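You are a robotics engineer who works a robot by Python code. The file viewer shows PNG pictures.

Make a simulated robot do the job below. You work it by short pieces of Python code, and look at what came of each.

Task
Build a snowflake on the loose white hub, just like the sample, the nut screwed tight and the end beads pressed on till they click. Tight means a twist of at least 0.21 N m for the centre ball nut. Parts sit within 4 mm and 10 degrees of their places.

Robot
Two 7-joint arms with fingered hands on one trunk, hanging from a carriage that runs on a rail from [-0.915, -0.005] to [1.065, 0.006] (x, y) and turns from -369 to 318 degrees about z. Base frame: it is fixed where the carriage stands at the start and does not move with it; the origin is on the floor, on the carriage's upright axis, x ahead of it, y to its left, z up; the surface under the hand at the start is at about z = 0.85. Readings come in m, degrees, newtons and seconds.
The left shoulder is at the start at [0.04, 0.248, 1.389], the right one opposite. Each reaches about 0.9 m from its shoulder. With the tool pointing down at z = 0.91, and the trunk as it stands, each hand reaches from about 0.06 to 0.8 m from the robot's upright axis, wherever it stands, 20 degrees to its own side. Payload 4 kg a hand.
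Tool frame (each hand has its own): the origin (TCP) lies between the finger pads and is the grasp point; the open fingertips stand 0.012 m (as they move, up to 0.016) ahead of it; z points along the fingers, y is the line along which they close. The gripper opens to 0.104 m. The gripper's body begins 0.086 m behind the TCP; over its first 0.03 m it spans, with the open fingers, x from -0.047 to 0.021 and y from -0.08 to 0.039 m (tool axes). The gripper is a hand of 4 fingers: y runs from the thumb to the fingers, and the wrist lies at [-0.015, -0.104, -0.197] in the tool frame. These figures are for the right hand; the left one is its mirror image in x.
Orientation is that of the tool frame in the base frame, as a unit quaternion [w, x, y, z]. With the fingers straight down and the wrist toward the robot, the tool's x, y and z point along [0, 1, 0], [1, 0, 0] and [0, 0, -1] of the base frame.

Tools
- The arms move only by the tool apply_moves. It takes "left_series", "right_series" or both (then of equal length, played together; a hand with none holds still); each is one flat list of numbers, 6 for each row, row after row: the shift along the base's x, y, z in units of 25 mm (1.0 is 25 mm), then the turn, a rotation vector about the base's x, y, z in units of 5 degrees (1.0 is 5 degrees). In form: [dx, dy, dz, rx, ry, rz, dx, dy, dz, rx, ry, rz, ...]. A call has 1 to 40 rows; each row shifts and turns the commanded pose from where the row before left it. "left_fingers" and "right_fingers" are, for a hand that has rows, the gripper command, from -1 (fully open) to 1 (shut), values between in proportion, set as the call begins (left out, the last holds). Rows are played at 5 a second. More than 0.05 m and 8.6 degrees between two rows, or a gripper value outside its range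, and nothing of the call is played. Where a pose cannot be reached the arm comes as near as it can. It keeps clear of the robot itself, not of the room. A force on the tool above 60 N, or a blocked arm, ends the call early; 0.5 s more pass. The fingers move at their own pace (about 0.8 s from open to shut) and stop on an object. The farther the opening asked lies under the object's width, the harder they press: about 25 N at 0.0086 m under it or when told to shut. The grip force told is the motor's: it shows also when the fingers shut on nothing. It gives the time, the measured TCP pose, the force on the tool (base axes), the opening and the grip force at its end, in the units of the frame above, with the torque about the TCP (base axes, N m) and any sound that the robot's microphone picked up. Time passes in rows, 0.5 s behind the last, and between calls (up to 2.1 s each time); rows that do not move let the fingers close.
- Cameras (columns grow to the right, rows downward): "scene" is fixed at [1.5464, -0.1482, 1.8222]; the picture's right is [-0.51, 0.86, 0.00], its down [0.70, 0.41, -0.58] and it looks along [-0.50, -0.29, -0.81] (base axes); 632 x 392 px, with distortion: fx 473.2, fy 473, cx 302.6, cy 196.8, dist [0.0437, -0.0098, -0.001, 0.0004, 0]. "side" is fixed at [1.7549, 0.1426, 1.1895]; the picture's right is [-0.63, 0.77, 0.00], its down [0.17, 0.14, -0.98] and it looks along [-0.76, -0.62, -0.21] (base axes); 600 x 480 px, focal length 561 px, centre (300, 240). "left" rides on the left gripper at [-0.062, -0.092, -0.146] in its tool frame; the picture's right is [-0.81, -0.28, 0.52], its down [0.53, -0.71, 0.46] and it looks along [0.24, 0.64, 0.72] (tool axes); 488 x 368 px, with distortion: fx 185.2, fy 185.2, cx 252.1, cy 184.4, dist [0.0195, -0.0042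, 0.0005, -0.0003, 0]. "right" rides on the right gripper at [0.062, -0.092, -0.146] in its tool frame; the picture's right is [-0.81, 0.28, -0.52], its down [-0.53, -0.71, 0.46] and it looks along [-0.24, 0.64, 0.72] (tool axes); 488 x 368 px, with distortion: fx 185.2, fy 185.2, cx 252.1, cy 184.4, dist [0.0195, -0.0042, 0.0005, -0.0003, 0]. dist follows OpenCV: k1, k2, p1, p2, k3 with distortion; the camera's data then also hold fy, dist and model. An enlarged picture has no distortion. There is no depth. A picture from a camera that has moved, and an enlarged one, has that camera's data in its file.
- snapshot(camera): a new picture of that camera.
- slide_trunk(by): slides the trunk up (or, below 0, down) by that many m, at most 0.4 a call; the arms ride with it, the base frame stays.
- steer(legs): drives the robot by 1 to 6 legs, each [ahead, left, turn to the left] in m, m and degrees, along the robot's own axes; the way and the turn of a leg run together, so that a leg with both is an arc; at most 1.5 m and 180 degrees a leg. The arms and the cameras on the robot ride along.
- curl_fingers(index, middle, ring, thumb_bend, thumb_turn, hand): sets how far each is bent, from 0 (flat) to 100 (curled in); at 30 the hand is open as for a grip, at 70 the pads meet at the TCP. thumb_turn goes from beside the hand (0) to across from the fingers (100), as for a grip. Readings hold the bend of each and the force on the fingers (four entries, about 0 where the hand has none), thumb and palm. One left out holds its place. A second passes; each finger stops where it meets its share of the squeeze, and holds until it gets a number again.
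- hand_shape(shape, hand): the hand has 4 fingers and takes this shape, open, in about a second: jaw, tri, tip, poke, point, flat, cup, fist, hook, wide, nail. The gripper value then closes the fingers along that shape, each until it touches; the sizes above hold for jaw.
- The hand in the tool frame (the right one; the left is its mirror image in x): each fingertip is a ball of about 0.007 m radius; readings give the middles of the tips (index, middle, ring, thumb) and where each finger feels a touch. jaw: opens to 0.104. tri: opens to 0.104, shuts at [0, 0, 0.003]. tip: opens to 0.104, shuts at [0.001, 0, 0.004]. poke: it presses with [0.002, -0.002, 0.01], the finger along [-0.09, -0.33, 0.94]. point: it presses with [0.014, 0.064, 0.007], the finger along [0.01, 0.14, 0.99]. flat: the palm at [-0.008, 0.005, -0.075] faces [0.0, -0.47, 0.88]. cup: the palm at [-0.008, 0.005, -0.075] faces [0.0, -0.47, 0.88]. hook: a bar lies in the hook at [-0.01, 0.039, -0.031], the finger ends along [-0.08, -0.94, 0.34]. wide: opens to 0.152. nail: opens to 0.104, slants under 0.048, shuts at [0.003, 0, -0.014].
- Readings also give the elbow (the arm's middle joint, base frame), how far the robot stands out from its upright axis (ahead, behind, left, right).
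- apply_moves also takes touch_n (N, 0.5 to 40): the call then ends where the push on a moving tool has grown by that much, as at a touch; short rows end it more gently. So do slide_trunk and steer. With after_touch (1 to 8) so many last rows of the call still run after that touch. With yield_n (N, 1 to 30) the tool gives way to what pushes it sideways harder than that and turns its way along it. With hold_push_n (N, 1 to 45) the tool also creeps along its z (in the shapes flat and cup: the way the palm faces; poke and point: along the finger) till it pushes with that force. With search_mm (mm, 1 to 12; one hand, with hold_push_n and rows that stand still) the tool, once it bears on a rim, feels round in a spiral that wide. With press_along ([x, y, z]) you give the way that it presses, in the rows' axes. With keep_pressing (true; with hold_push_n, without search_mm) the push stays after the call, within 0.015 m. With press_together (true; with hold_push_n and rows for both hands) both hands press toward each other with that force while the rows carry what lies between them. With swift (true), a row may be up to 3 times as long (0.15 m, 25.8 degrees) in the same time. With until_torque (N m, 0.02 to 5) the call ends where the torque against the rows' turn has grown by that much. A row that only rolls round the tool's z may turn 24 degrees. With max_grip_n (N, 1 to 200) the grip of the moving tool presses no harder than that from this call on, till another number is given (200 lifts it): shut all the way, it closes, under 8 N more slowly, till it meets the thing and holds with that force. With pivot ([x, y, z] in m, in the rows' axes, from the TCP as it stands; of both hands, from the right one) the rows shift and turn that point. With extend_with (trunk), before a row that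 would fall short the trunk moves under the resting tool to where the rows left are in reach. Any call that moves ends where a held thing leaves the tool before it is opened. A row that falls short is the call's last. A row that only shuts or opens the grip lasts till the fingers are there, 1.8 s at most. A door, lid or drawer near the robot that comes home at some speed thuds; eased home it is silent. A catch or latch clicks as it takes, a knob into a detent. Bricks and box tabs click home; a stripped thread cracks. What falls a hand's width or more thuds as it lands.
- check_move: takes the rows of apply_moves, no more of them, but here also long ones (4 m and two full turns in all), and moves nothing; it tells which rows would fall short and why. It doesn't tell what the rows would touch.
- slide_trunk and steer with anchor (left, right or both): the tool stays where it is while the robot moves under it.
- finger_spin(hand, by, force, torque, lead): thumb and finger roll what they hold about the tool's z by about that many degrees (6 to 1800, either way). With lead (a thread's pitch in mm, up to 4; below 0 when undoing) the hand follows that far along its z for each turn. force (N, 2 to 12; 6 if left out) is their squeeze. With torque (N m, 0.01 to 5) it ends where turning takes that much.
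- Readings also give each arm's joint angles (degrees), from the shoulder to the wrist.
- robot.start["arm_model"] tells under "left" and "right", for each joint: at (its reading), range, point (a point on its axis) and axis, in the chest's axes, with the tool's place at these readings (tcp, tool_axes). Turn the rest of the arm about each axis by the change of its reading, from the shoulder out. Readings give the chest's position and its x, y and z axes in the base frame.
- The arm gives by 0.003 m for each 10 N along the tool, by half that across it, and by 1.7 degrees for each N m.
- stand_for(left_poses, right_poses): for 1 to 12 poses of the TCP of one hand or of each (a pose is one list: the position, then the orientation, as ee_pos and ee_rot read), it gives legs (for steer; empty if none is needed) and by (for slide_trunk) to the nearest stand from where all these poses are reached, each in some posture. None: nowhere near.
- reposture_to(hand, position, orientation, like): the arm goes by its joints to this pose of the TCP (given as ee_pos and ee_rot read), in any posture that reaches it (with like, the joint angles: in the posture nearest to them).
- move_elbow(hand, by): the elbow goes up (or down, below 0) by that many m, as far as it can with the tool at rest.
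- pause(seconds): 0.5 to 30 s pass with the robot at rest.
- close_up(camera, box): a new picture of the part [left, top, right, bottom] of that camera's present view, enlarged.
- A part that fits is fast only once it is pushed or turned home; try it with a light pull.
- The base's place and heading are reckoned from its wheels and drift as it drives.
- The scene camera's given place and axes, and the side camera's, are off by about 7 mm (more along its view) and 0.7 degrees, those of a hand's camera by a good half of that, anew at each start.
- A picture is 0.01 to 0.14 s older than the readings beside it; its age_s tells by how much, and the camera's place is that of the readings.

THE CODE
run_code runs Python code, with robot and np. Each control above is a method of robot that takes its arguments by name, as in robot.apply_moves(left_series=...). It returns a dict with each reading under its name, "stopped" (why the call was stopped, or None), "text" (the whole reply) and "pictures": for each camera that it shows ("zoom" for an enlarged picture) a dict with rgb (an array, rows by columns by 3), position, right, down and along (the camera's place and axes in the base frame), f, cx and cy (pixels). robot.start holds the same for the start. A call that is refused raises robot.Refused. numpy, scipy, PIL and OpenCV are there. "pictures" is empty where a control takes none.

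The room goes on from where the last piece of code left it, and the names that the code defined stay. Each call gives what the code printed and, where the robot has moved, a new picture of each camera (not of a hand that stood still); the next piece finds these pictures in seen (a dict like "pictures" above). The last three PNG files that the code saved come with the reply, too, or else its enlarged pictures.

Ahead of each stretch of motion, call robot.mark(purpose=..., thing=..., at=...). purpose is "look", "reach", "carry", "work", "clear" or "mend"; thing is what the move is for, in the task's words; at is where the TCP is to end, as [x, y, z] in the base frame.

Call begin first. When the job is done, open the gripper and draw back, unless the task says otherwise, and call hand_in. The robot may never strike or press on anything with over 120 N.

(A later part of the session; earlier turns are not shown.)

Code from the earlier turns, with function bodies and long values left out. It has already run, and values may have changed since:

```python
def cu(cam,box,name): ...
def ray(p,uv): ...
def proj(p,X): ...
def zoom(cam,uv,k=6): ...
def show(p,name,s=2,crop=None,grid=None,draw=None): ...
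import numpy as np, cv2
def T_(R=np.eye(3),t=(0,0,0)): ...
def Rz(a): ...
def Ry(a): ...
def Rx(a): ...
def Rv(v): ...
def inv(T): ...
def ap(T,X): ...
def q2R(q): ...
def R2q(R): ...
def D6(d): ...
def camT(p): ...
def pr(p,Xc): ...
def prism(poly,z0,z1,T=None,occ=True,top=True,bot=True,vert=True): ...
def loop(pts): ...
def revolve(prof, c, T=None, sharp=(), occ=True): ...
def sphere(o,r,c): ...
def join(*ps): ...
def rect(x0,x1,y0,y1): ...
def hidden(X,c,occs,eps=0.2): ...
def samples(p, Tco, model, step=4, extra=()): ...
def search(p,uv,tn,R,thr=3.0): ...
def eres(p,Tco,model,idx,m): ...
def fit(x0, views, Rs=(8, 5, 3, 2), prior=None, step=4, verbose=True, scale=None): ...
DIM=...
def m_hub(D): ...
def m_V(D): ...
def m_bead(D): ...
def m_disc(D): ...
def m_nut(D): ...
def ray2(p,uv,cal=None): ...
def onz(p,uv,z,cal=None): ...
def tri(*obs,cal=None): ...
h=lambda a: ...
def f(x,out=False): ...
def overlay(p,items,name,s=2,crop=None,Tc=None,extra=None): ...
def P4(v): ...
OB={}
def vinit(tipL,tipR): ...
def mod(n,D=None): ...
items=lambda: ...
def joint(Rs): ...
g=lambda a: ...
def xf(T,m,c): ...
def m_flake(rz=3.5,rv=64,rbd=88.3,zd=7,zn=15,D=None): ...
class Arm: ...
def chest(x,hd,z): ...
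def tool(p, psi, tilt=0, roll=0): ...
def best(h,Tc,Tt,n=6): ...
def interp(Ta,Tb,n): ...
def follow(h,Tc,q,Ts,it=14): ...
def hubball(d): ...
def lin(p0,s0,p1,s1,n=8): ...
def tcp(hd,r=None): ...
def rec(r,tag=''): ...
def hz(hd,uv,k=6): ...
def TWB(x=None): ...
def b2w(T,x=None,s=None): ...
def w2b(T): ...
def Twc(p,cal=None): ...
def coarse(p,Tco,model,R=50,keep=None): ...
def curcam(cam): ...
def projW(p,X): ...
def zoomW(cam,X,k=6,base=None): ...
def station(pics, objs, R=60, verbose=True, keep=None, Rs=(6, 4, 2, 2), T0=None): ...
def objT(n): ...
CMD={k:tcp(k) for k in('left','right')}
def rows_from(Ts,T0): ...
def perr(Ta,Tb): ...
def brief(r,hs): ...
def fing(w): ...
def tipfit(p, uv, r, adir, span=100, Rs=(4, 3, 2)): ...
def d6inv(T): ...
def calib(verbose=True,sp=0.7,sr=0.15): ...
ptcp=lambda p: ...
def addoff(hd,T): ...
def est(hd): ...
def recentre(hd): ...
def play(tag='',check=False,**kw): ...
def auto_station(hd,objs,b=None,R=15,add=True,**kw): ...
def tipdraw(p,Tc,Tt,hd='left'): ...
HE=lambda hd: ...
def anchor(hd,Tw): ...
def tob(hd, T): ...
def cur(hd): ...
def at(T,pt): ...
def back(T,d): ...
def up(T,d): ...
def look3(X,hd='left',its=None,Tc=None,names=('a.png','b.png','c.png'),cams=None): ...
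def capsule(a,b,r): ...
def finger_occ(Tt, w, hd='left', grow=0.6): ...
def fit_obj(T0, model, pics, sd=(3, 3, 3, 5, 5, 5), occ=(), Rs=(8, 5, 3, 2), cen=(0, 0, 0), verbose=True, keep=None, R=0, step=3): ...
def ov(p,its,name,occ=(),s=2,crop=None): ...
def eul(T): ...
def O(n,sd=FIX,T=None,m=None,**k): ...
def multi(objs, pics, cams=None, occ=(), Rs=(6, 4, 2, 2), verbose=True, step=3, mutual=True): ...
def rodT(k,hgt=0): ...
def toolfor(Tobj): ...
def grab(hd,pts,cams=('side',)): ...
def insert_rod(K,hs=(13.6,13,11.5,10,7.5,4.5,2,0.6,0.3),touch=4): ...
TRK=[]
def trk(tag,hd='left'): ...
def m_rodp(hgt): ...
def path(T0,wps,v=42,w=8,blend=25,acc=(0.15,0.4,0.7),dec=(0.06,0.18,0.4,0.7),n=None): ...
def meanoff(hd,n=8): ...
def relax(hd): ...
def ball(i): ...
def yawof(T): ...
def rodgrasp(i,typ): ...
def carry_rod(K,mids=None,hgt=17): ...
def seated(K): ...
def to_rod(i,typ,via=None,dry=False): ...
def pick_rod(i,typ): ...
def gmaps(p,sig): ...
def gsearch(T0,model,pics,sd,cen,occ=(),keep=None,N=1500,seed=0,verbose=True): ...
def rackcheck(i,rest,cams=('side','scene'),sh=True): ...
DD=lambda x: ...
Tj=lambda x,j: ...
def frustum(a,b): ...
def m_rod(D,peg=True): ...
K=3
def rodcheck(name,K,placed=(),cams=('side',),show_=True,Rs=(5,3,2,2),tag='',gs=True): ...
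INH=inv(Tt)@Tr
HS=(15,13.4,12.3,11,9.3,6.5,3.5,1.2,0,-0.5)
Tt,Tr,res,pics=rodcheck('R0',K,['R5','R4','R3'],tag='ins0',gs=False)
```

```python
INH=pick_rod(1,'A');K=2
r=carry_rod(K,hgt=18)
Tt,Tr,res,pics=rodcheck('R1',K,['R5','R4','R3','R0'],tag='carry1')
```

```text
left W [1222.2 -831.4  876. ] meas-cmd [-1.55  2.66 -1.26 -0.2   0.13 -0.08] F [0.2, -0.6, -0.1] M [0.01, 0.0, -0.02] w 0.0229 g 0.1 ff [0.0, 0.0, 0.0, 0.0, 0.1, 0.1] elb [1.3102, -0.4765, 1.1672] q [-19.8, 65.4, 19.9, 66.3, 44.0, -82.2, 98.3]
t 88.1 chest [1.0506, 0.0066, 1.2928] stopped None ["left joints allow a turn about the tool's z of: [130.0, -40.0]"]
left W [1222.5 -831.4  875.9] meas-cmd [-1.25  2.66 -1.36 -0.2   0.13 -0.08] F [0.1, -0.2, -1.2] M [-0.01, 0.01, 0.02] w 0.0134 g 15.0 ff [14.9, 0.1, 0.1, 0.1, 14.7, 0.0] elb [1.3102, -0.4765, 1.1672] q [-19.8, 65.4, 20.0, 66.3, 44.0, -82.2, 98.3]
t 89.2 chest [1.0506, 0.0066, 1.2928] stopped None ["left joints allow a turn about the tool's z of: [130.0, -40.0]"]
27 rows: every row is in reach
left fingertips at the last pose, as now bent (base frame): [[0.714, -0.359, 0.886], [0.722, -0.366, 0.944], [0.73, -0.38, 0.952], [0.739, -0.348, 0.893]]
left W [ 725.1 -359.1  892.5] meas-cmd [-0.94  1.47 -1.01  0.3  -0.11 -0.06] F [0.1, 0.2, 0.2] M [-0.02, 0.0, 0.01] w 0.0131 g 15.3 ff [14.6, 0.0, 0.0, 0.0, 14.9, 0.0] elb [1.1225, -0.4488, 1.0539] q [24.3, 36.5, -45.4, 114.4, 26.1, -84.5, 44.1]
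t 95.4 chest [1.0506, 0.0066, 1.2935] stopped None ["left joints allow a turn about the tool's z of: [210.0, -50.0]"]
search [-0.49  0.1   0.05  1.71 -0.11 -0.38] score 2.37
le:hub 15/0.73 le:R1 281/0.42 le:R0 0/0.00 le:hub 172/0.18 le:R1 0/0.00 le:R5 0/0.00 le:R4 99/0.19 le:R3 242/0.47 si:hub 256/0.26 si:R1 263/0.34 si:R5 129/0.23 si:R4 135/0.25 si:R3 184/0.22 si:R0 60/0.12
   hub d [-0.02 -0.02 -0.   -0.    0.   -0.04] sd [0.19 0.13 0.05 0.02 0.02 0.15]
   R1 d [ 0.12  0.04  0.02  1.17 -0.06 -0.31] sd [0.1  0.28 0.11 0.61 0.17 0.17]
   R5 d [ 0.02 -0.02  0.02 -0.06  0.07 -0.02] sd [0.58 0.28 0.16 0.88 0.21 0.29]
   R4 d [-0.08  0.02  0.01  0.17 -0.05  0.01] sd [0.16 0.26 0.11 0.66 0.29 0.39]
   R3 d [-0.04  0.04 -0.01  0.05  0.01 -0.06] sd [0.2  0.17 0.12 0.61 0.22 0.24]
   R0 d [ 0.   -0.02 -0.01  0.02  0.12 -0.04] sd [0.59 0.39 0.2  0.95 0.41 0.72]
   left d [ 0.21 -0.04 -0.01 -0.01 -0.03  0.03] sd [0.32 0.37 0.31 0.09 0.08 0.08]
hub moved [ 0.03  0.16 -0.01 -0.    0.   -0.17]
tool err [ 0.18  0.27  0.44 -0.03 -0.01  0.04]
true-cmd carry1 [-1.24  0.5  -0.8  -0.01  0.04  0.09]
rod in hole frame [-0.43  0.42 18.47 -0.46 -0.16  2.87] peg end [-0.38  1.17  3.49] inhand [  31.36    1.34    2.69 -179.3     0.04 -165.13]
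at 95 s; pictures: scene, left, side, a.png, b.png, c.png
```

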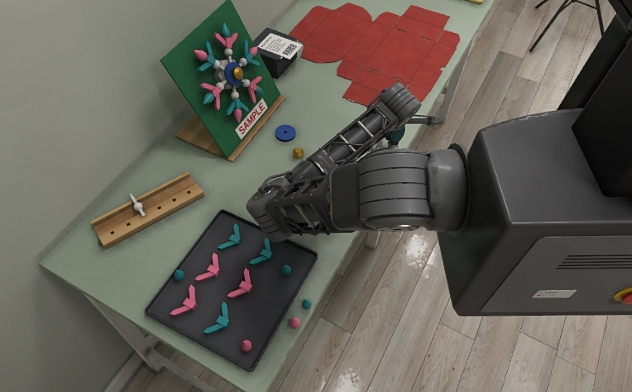

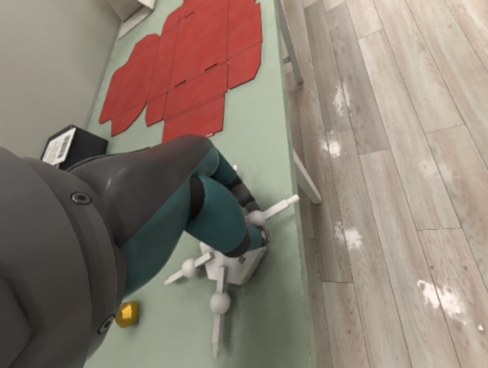

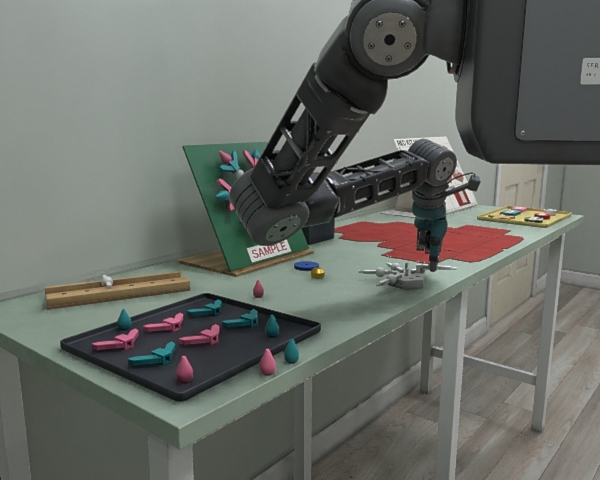

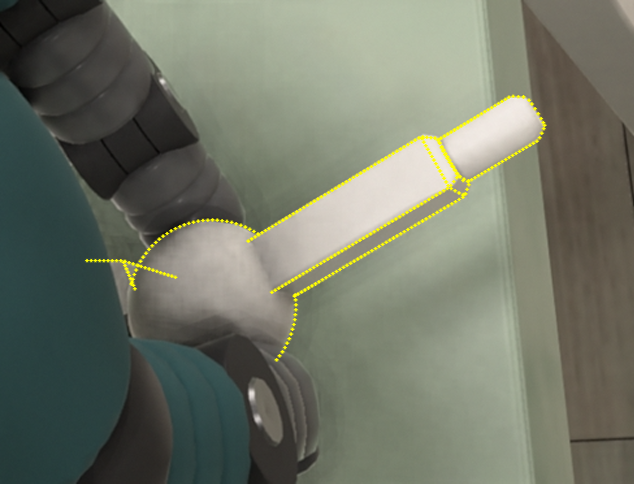

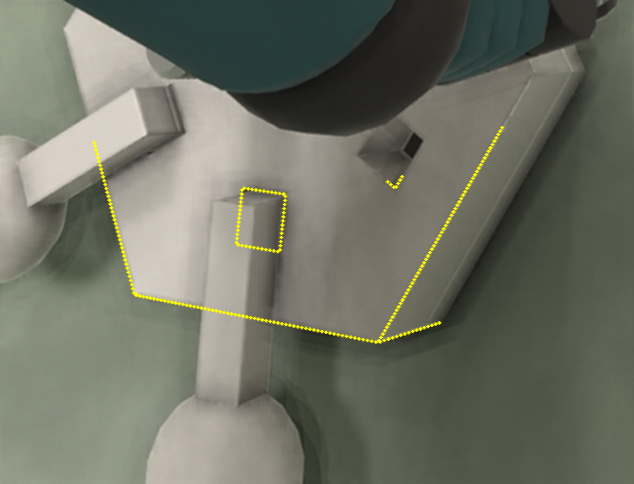

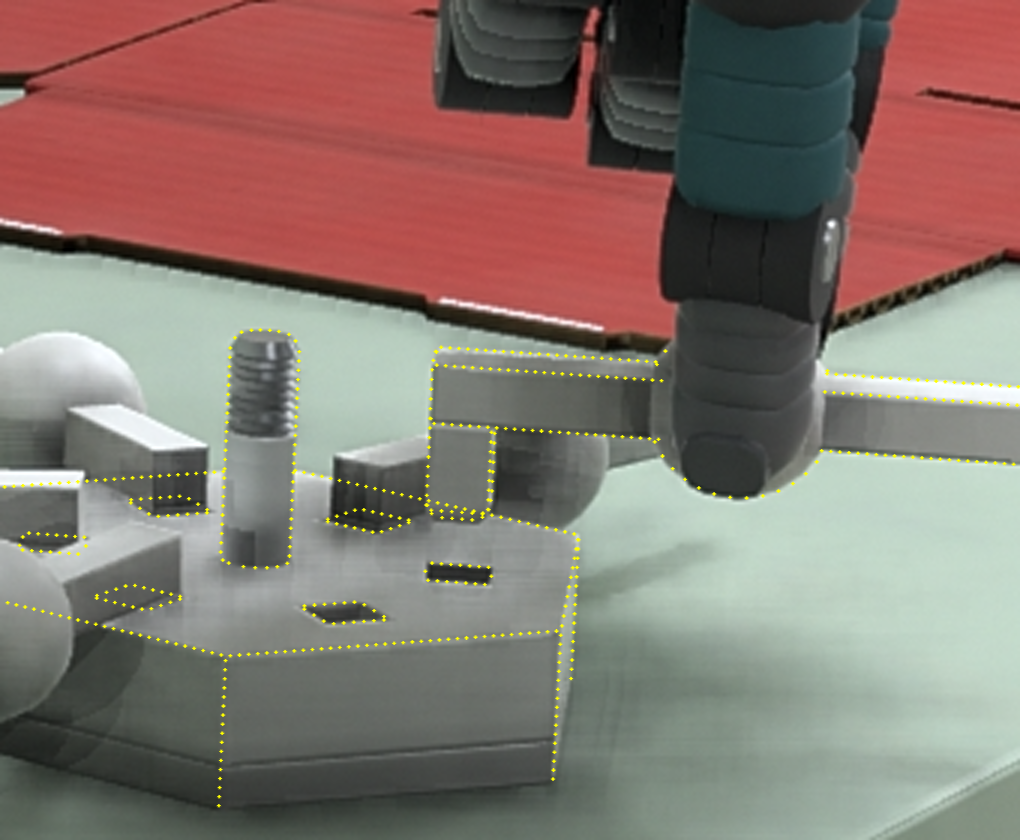

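```python
INH=inv(Tt)@Tr@T_(Rx(-1.2))
HS=(15.3,13.5,12.3,11,9.3,6.5,3.5,1.2,0,-0.4)
r=insert_rod(K,HS)
Tt,Tr,res,pics=rodcheck('R1',K,['R5','R4','R3','R0'],tag='ins1',gs=False)
```

```text
left W [ 724.9 -359.2  872. ] meas-cmd [-1.04  0.96 -2.55 -0.08  0.09  0.04] F [0.1, 0.2, -0.4] M [-0.01, 0.01, 0.05] w 0.0132 g 15.6 ff [14.6, 0.0, 0.1, 0.0, 15.0, 0.0] elb [1.1171, -0.4415, 1.0498] q [24.1, 35.2, -46.3, 111.3, 25.5, -83.6, 43.9]
t 97.7 chest [1.0506, 0.0066, 1.2935] stopped None ["left joints allow a turn about the tool's z of: [210.0, -50.0]"]
le:hub 0/0.00 le:R1 280/0.31 le:R0 0/0.00 le:hub 194/0.29 le:R1 0/0.00 le:R5 0/0.00 le:R4 45/0.34 le:R3 239/0.40 si:hub 224/0.39 si:R1 221/0.26 si:R5 133/0.15 si:R4 140/0.26 si:R3 186/0.19 si:R0 102/0.26
   hub d [-0.12 -0.06  0.01 -0.    0.    0.01] sd [0.21 0.14 0.05 0.02 0.02 0.16]
   R1 d [ 0.02  0.03 -0.07  0.66  1.21  0.36] sd [0.14 0.29 0.1  0.51 0.15 0.16]
   R5 d [ 0.03  0.01  0.02 -0.05  0.04 -0.01] sd [0.58 0.29 0.15 0.88 0.21 0.28]
   R4 d [-0.02  0.16  0.03  0.14 -0.08  0.48] sd [0.17 0.39 0.13 0.71 0.29 0.72]
   R3 d [-0.16 -0.1  -0.05 -0.38 -0.08  0.17] sd [0.21 0.18 0.12 0.6  0.21 0.23]
   R0 d [ 0.11  0.03  0.08  0.14  0.09 -0.08] sd [0.57 0.36 0.17 0.9  0.31 0.6 ]
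   left d [ 0.05 -0.06  0.18 -0.01 -0.02  0.03] sd [0.32 0.38 0.33 0.09 0.09 0.08]
hub moved [-0.54  0.06  0.01 -0.    0.    0.64]
tool err [-1.06 -0.37  0.04  0.02  0.01 -0.01]
true-cmd ins1 [-2.3   0.13 -0.76  0.01  0.06  0.09]
rod in hole frame [-0.09  0.1   0.32 -0.26  1.15  0.67] peg end [ -0.39   0.28 -14.68] inhand [  31.29    0.88    2.07 -179.95   -1.01 -165.66]
at 98 s; pictures: scene, left, side, a.png, b.png, c.png
```

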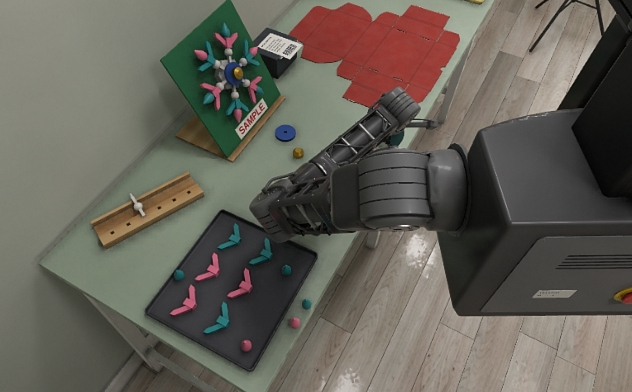

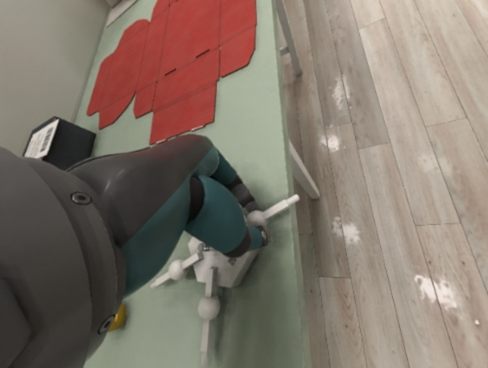

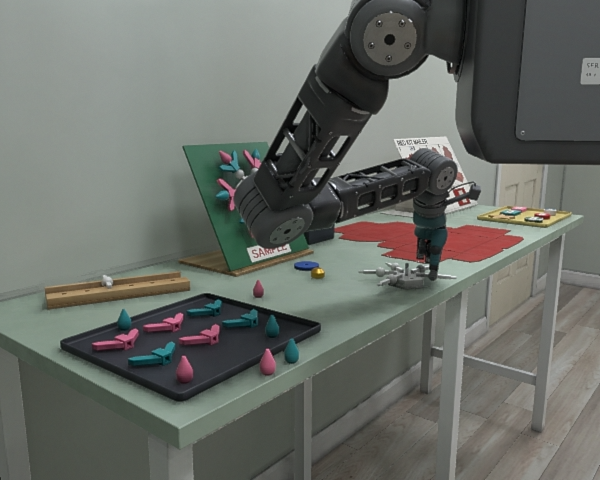

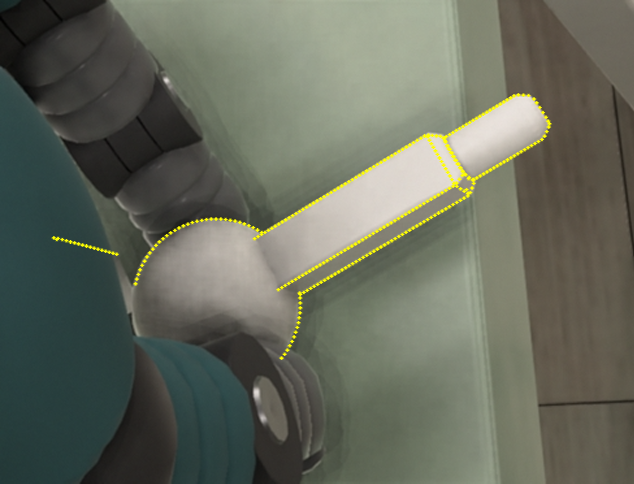

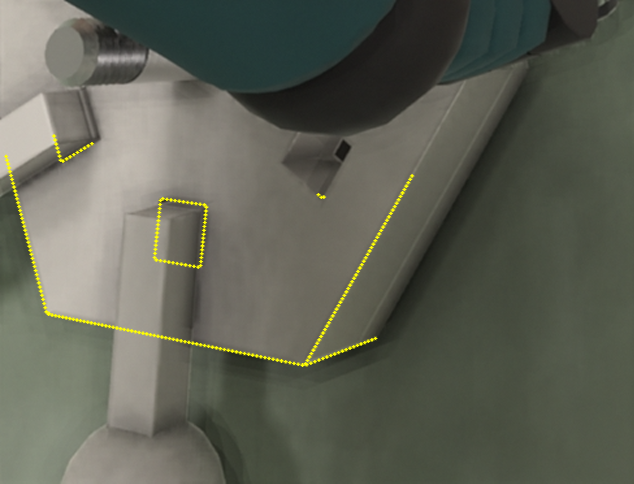

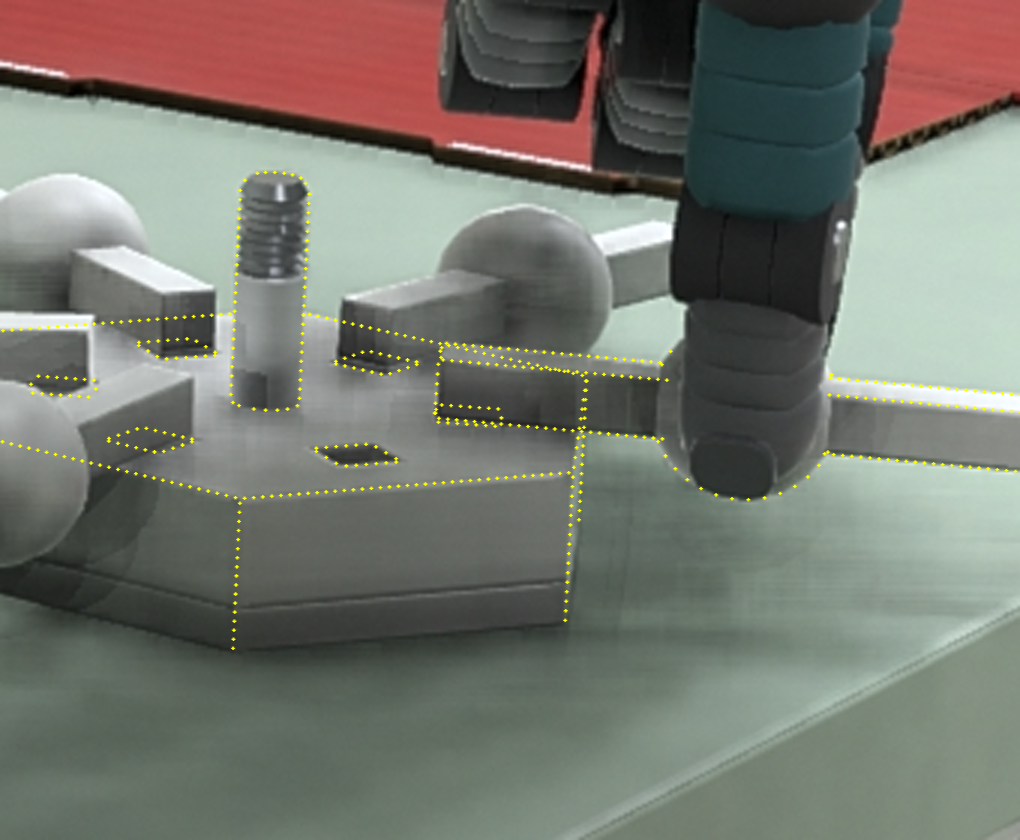

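```python
OB['R1']=seated(K)
r=to_rod(2,'A')
res,pics=rackcheck(2,[],cams=('side',))
```

```text
25 rows: every row is in reach
left fingertips at the last pose, as now bent (base frame): [[1.199, -0.822, 0.895], [1.2, -0.813, 0.959], [1.207, -0.797, 0.967], [1.175, -0.81, 0.902]]
left W [1190.7 -819.7  899. ] meas-cmd [-1.18 -0.19 -1.95  0.03 -0.31 -0.15] F [-0.5, -0.1, 0.8] M [0.03, 0.0, -0.04] w 0.023 g 0.0 ff [0.0, 0.1, 0.0, 0.1, 0.1, 0.0] elb [1.3063, -0.47, 1.145] q [-16.3, 61.0, 24.2, 73.6, 36.7, -91.1, 98.7]
t 103.8 chest [1.0505, 0.0066, 1.2931] stopped None ["left joints allow a turn about the tool's z of: [150.0, -50.0]"]
R2 moved [-0.38  0.22 -0.   -0.    0.    0.13]
le:R2 223/0.22 si:R2 90/0.35
   R2 d [-0.1   0.03  0.    0.   -0.    0.2 ] sd [0.38 0.1  0.05 0.02 0.02 0.17]
   left d [ 1.72  0.68 -0.08 -0.02  0.14  0.07] sd [0.69 0.64 0.61 0.18 0.18 0.16]
true-cmd pre2 [-3.6  -0.28 -2.26  0.06  0.21 -0.04]
at 104 s; pictures: scene, left, side, a.png, b.png
```

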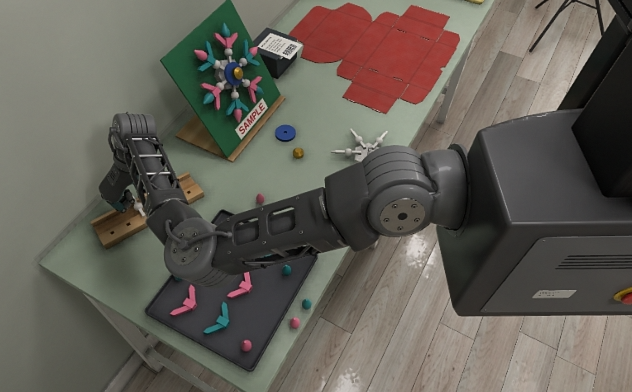

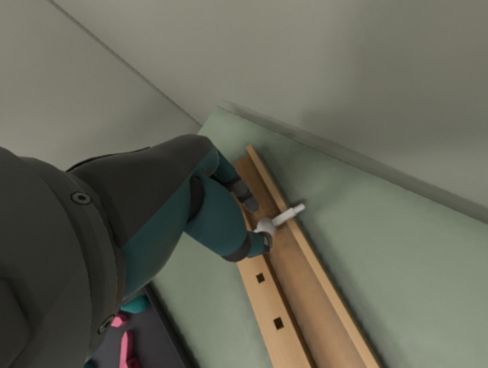

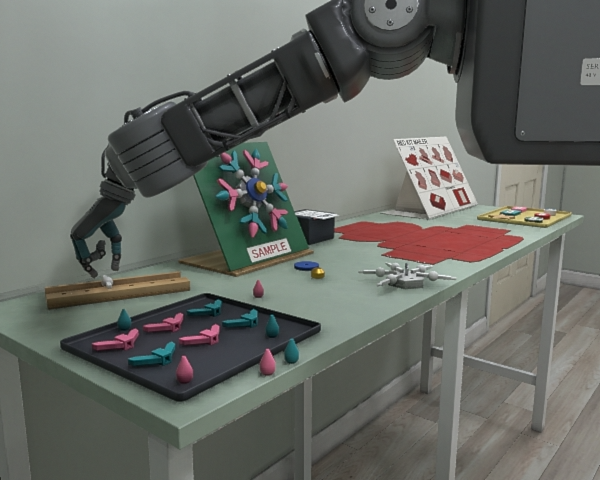

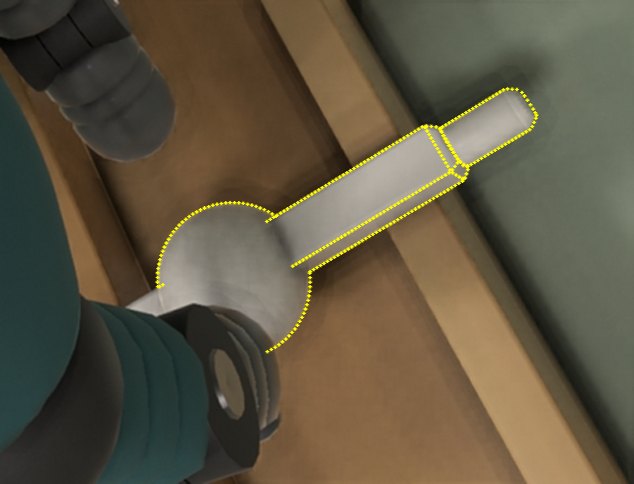

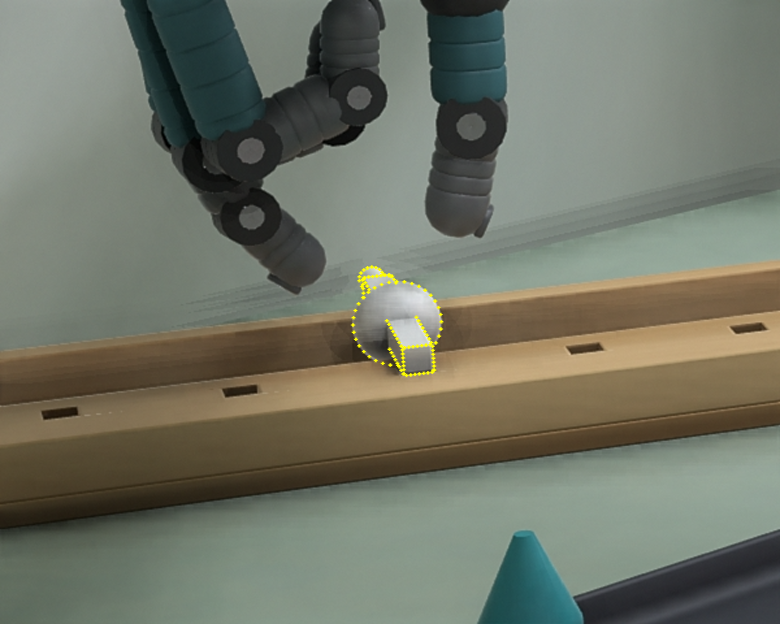

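```python
def setoff(hd,o):
    T=b2w(CMD[hd]);anchor(hd,T_(Rv(o[3:])@T[:3,:3],T[:3,3]+o[:3]))
setoff('left',0.55*TRK[-1][2]+0.45*np.array([-2.3,1.0,-1.1,0,.12,.14]))
INH=pick_rod(2,'A');K=1
def turnmid(deg):
    return lambda a,b:[T_(Rz(deg/2)@a[:3,:3],(a[:3,3]+b[:3,3])/2)]
dpsi=(yawof(rodT(K))-yawof(objT('R2')))%360-360;print(dpsi)
r=carry_rod(K,turnmid(dpsi),hgt=18)
Tt,Tr,res,pics=rodcheck('R2',K,['R5','R4','R3','R0','R1'],tag='carry2')
```

```text
left W [1186.8 -815.7  878.2] meas-cmd [-1.56  1.47  0.1  -0.1  -0.06 -0.06] F [0.0, 0.0, -0.2] M [-0.02, 0.0, -0.02] w 0.023 g 0.0 ff [0.0, 0.0, 0.0, 0.1, 0.1, 0.0] elb [1.3008, -0.4677, 1.1354] q [-14.4, 59.6, 21.3, 72.0, 35.5, -89.3, 99.8]
t 105.3 chest [1.0506, 0.0067, 1.2931] stopped None ["left joints allow a turn about the tool's z of: [150.0, -50.0]"]
left W [1187.  -815.7  878.2] meas-cmd [-1.36  1.47  0.1  -0.03 -0.16 -0.07] F [0.1, 0.0, 0.4] M [0.01, 0.0, -0.04] w 0.0172 g 14.9 ff [13.0, 0.0, 0.0, 0.1, 12.7, 0.0] elb [1.3008, -0.4677, 1.1354] q [-14.4, 59.6, 21.3, 72.0, 35.5, -89.3, 99.8]
t 106.4 chest [1.0506, 0.0066, 1.2931] stopped None ["left joints allow a turn about the tool's z of: [150.0, -50.0]"]
-190.925709153999
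35 rows: every row is in reach
left fingertips at the last pose, as now bent (base frame): [[0.771, -0.352, 0.887], [0.77, -0.362, 0.945], [0.761, -0.377, 0.953], [0.793, -0.369, 0.894]]
left W [ 778.7 -365.6  892.8] meas-cmd [-0.75 -0.54 -0.81  0.01 -0.15  0.39] F [-0.6, -0.3, -0.4] M [0.01, -0.03, -0.01] w 0.0169 g 15.1 ff [12.6, 0.1, 0.0, 0.0, 12.5, 0.1] elb [1.1659, -0.4766, 1.0828] q [21.4, 46.8, -40.4, 115.5, 57.8, -74.2, -20.2]
t 113.9 chest [1.0505, 0.0067, 1.2929] stopped None ["left joints allow a turn about the tool's z of: [180.0, -140.0]"]
search [-0.42 -1.   -1.47  1.07 -0.12 -1.38] score 1.92
le:hub 26/0.29 le:R2 267/0.24 le:R1 0/0.00 le:hub 139/0.18 le:R2 0/0.00 le:R5 83/0.20 le:R4 252/0.29 le:R3 193/0.28 le:R0 0/0.00 si:hub 153/0.23 si:R2 134/0.45 si:R5 133/0.23 si:R4 185/0.18 si:R3 186/0.26 si:R0 18/0.19 si:R1 126/0.18
   hub d [ 0.09 -0.04  0.01  0.    0.   -0.09] sd [0.18 0.14 0.05 0.02 0.02 0.17]
   R2 d [-0.24  0.11 -0.3   0.07 -0.54 -0.13] sd [0.24 0.16 0.15 0.61 0.24 0.16]
   R5 d [ 0.14 -0.6  -0.16  0.37 -0.16  1.  ] sd [0.3  0.15 0.12 0.68 0.21 0.26]
   R4 d [ 0.12  0.09  0.01 -0.07 -0.03  0.09] sd [0.1  0.26 0.1  0.56 0.21 0.29]
   R3 d [ 0.06 -0.01  0.01  0.11 -0.02  0.1 ] sd [0.2  0.16 0.12 0.59 0.2  0.2 ]
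   R0 d [ 0.03 -0.06 -0.01  0.01  0.09 -0.33] sd [0.59 0.43 0.21 0.99 0.92 2.58]
   R1 d [-0.04  0.    0.    0.43 -0.02 -0.02] sd [0.22 0.6  0.19 0.86 0.67 2.25]
   left d [-0.05 -0.17  0.08 -0.07 -0.02 -0.09] sd [0.36 0.3  0.29 0.09 0.08 0.08]
hub moved [-0.02 -0.17  0.01  0.   -0.   -0.08]
tool err [ 1.92 -1.15  0.56 -0.14 -0.13  0.27]
true-cmd carry2 [-0.1  -0.82 -0.77 -0.06 -0.01  0.32]
rod in hole frame [-0.28 -2.29 16.48 -1.29 -0.6   0.97] peg end [-0.12 -2.04  1.48] inhand [  31.48    1.23    4.84 -178.27    0.29 -166.84]
at 114 s; pictures: scene, left, side, a.png, b.png, c.png
```

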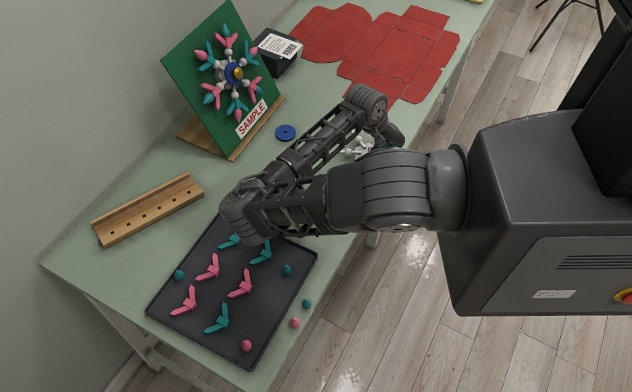

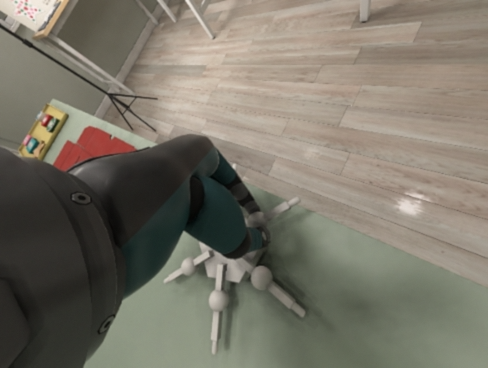

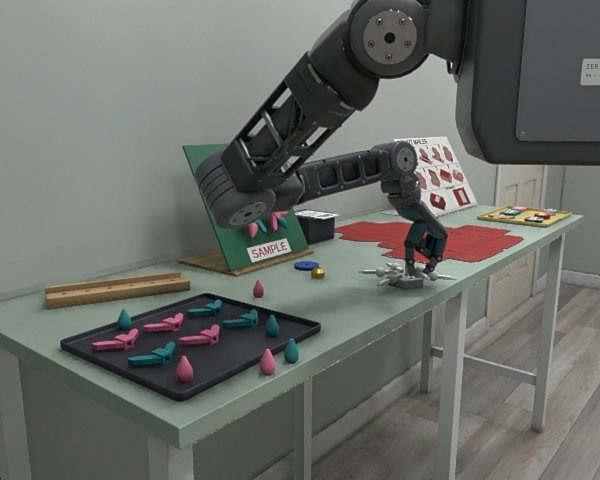

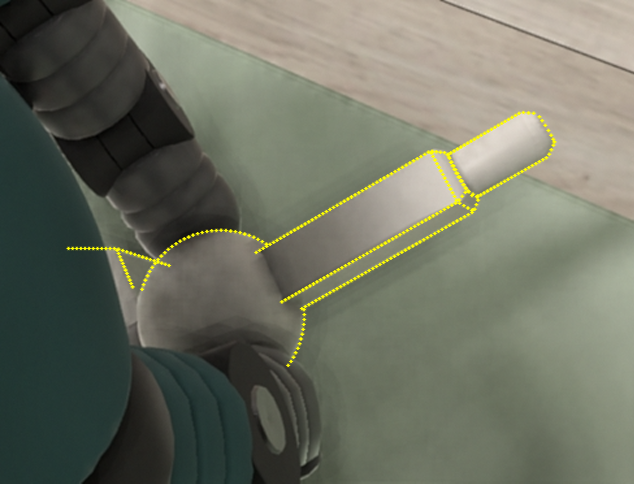

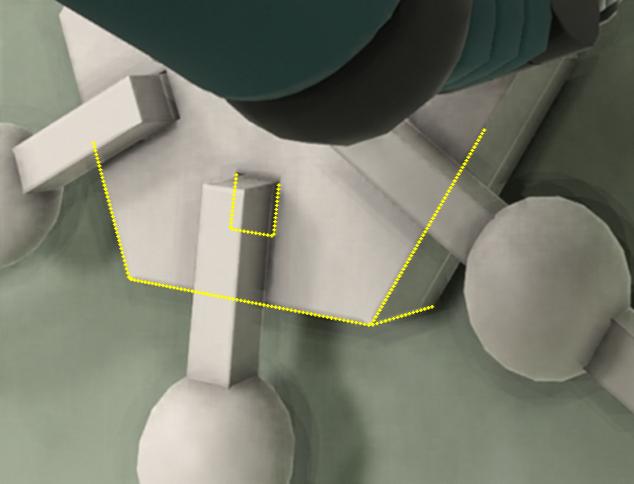

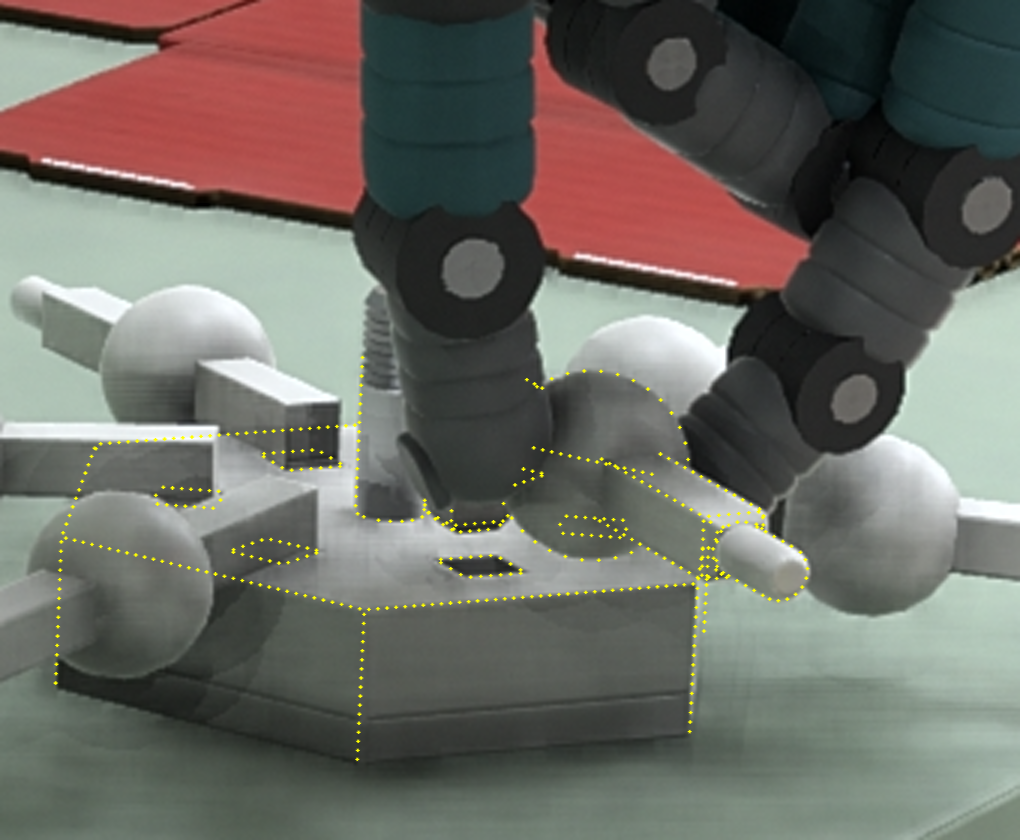

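```python
INH=inv(Tt)@Tr
HS=(14.8,13.4,12.3,11,9.3,6.5,3.5,1.2,0,-0.4)
r=insert_rod(K,HS)
Tt,Tr,res,pics=rodcheck('R2',K,['R5','R4','R3','R0','R1'],tag='ins2',gs=False)
```

```text
left W [ 776.7 -363.4  875.9] meas-cmd [-0.42 -0.34 -0.47  0.12 -0.24  0.04] F [0.1, -1.0, 0.1] M [0.02, -0.01, 0.01] w 0.0168 g 14.2 ff [12.7, 0.0, 0.0, 0.0, 12.7, 0.0] elb [1.1674, -0.4675, 1.0741] q [21.0, 45.6, -41.8, 113.9, 55.1, -73.2, -19.4]
t 116.1 chest [1.0506, 0.0066, 1.2929] stopped None ["left joints allow a turn about the tool's z of: [180.0, -140.0]"]
le:hub 5/0.56 le:R2 280/0.21 le:R1 0/0.00 le:hub 161/0.22 le:R2 0/0.00 le:R5 40/0.11 le:R4 254/0.28 le:R3 262/0.29 le:R0 0/0.00 si:hub 72/0.28 si:R2 113/0.42 si:R5 133/0.19 si:R4 188/0.22 si:R3 182/0.36 si:R0 71/0.36 si:R1 183/0.14
   hub d [-0.09 -0.02  0.01 -0.    0.    0.  ] sd [0.21 0.17 0.05 0.02 0.02 0.17]
   R2 d [ 0.28 -0.26  1.31  0.08  0.44  0.2 ] sd [0.28 0.18 0.22 0.63 0.37 0.19]
   R5 d [ 0.1  -0.06 -0.01  0.1  -0.02  0.11] sd [0.42 0.18 0.13 0.68 0.21 0.25]
   R4 d [-0.02 -0.11 -0.03 -0.1  -0.04  0.1 ] sd [0.12 0.29 0.11 0.52 0.2  0.29]
   R3 d [-0.07  0.03  0.02  0.13  0.02 -0.02] sd [0.23 0.18 0.13 0.55 0.21 0.19]
   R0 d [-0.01  0.02  0.    0.12  0.17  0.29] sd [0.57 0.36 0.17 0.95 0.54 1.07]
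   R1 d [-0.01  0.02  0.    0.14  0.06  0.17] sd [0.15 0.58 0.18 0.78 0.55 1.8 ]
   left d [-0.18 -0.21 -0.23 -0.    0.03 -0.04] sd [0.35 0.3  0.32 0.09 0.08 0.08]
hub moved [-0.14 -0.29  0.02 -0.    0.    0.07]
tool err [-0.04 -0.78  0.33 -0.05 -0.1  -0.11]
true-cmd ins2 [-0.14 -1.61 -0.43 -0.11 -0.11  0.21]
rod in hole frame [-0.18 -0.78  1.19 -0.01  0.46 -0.02] peg end [ -0.3   -0.78 -13.81] inhand [  31.33    0.51    3.69 -178.55   -0.14 -166.75]
at 116 s; pictures: scene, left, side, a.png, b.png, c.png
```

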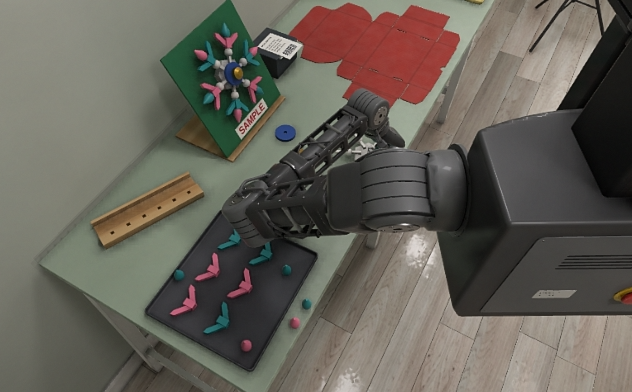

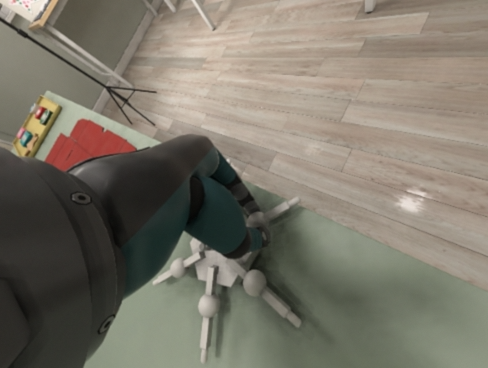

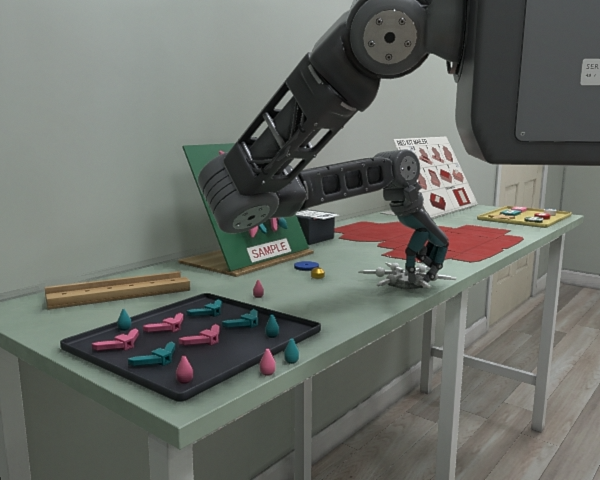

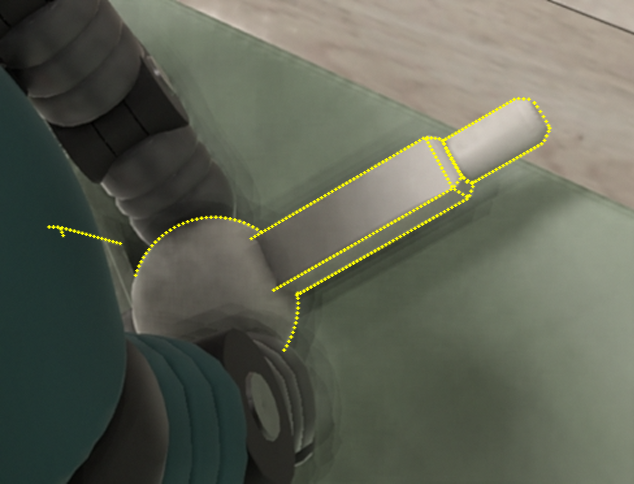

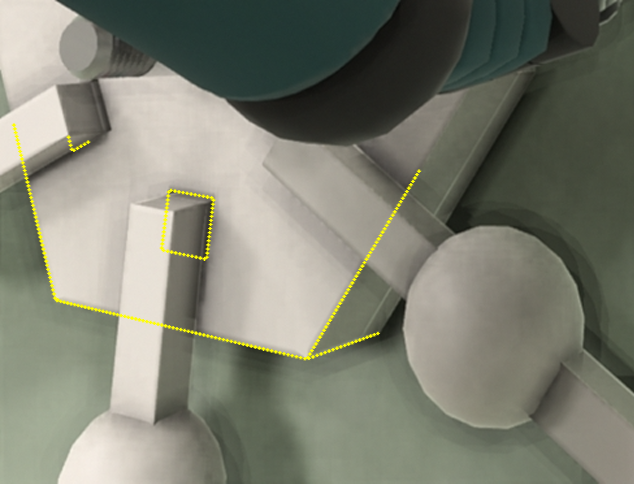

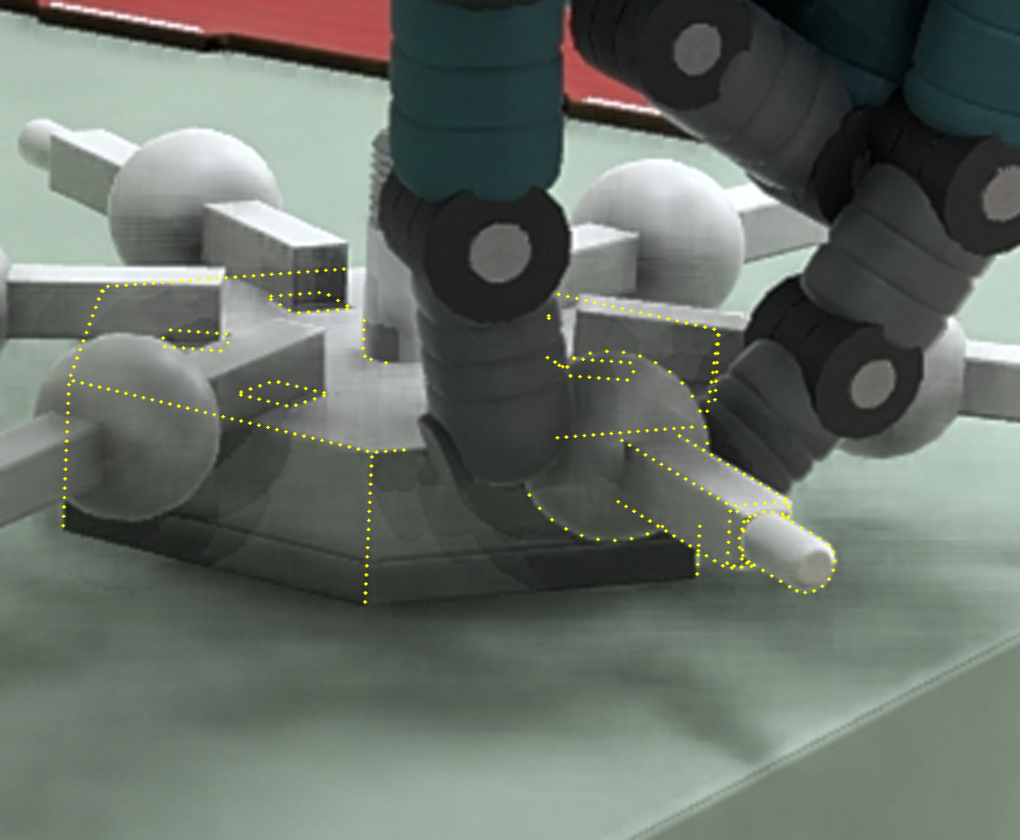

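```python
OB['R2']=seated(K)
psiD=yawof(objT('hub'))-150
GD=at(tool(objT('disc')[:3,3]+[0,0,8.2],psiD),(0,0.3,3.4))
T0=cur('left');c0=CMD['left'];setoff('left',np.array([-0.8,-0.2,-0.9,0,0,0]))
pre=up(GD,30)
Ts=[c0]+path(c0,[back(c0,25)]+[tob('left',T) for T in [up(back(T0,30),40),up(pre,50),pre]],blend=28);play(left=Ts,check=True)
robot.mark(purpose='reach',thing='blue disc',at=list(pre[:3,3]/1000))
r=play('preD',left=Ts,left_fingers=fing(68));print(r['left_fingertips'])
Tt=cur('left');pics=grab('left',[ap(objT('disc'),(0,0,6)),ap(objT('nut'),(0,0,10)),ap(objT('hub'),(0,0,0))],('side','scene'));occ=finger_occ(Tt,68)
for p,n in zip((pics[0],pics[3],pics[4]),('a.png','b.png','c.png')): ov(p,[(objT(n),mod(n)) for n in('disc','nut')],n,occ,1.5)
```

```text
16 rows: every row is in reach
left fingertips at the last pose, as now bent (base frame): [[0.771, -0.646, 0.889], [0.79, -0.648, 0.95], [0.798, -0.661, 0.958], [0.798, -0.634, 0.889]]
left W [ 781.4 -645.2  892.2] meas-cmd [-2.75  0.66 -0.27  0.08  0.02  0.  ] F [-0.6, 0.1, 0.5] M [0.01, 0.0, 0.03] w 0.0678 g 0.1 ff [0.0, 0.0, 0.0, 0.0, 0.0, 0.0] elb [1.211, -0.4868, 1.1056] q [13.1, 53.8, -18.6, 94.1, 48.7, -53.6, 10.2]
t 120.7 chest [1.0506, 0.0066, 1.2929] stopped None ["left joints allow a turn about the tool's z of: [120.0, -190.0]"]
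[[0.0002, 0.0407, 0.0046], [0.0091, -0.0037, -0.0474], [0.0253, -0.0071, -0.055], [-0.0002, -0.0418, 0.0033]]
at 121 s; pictures: scene, left, side, a.png, b.png, c.png
```

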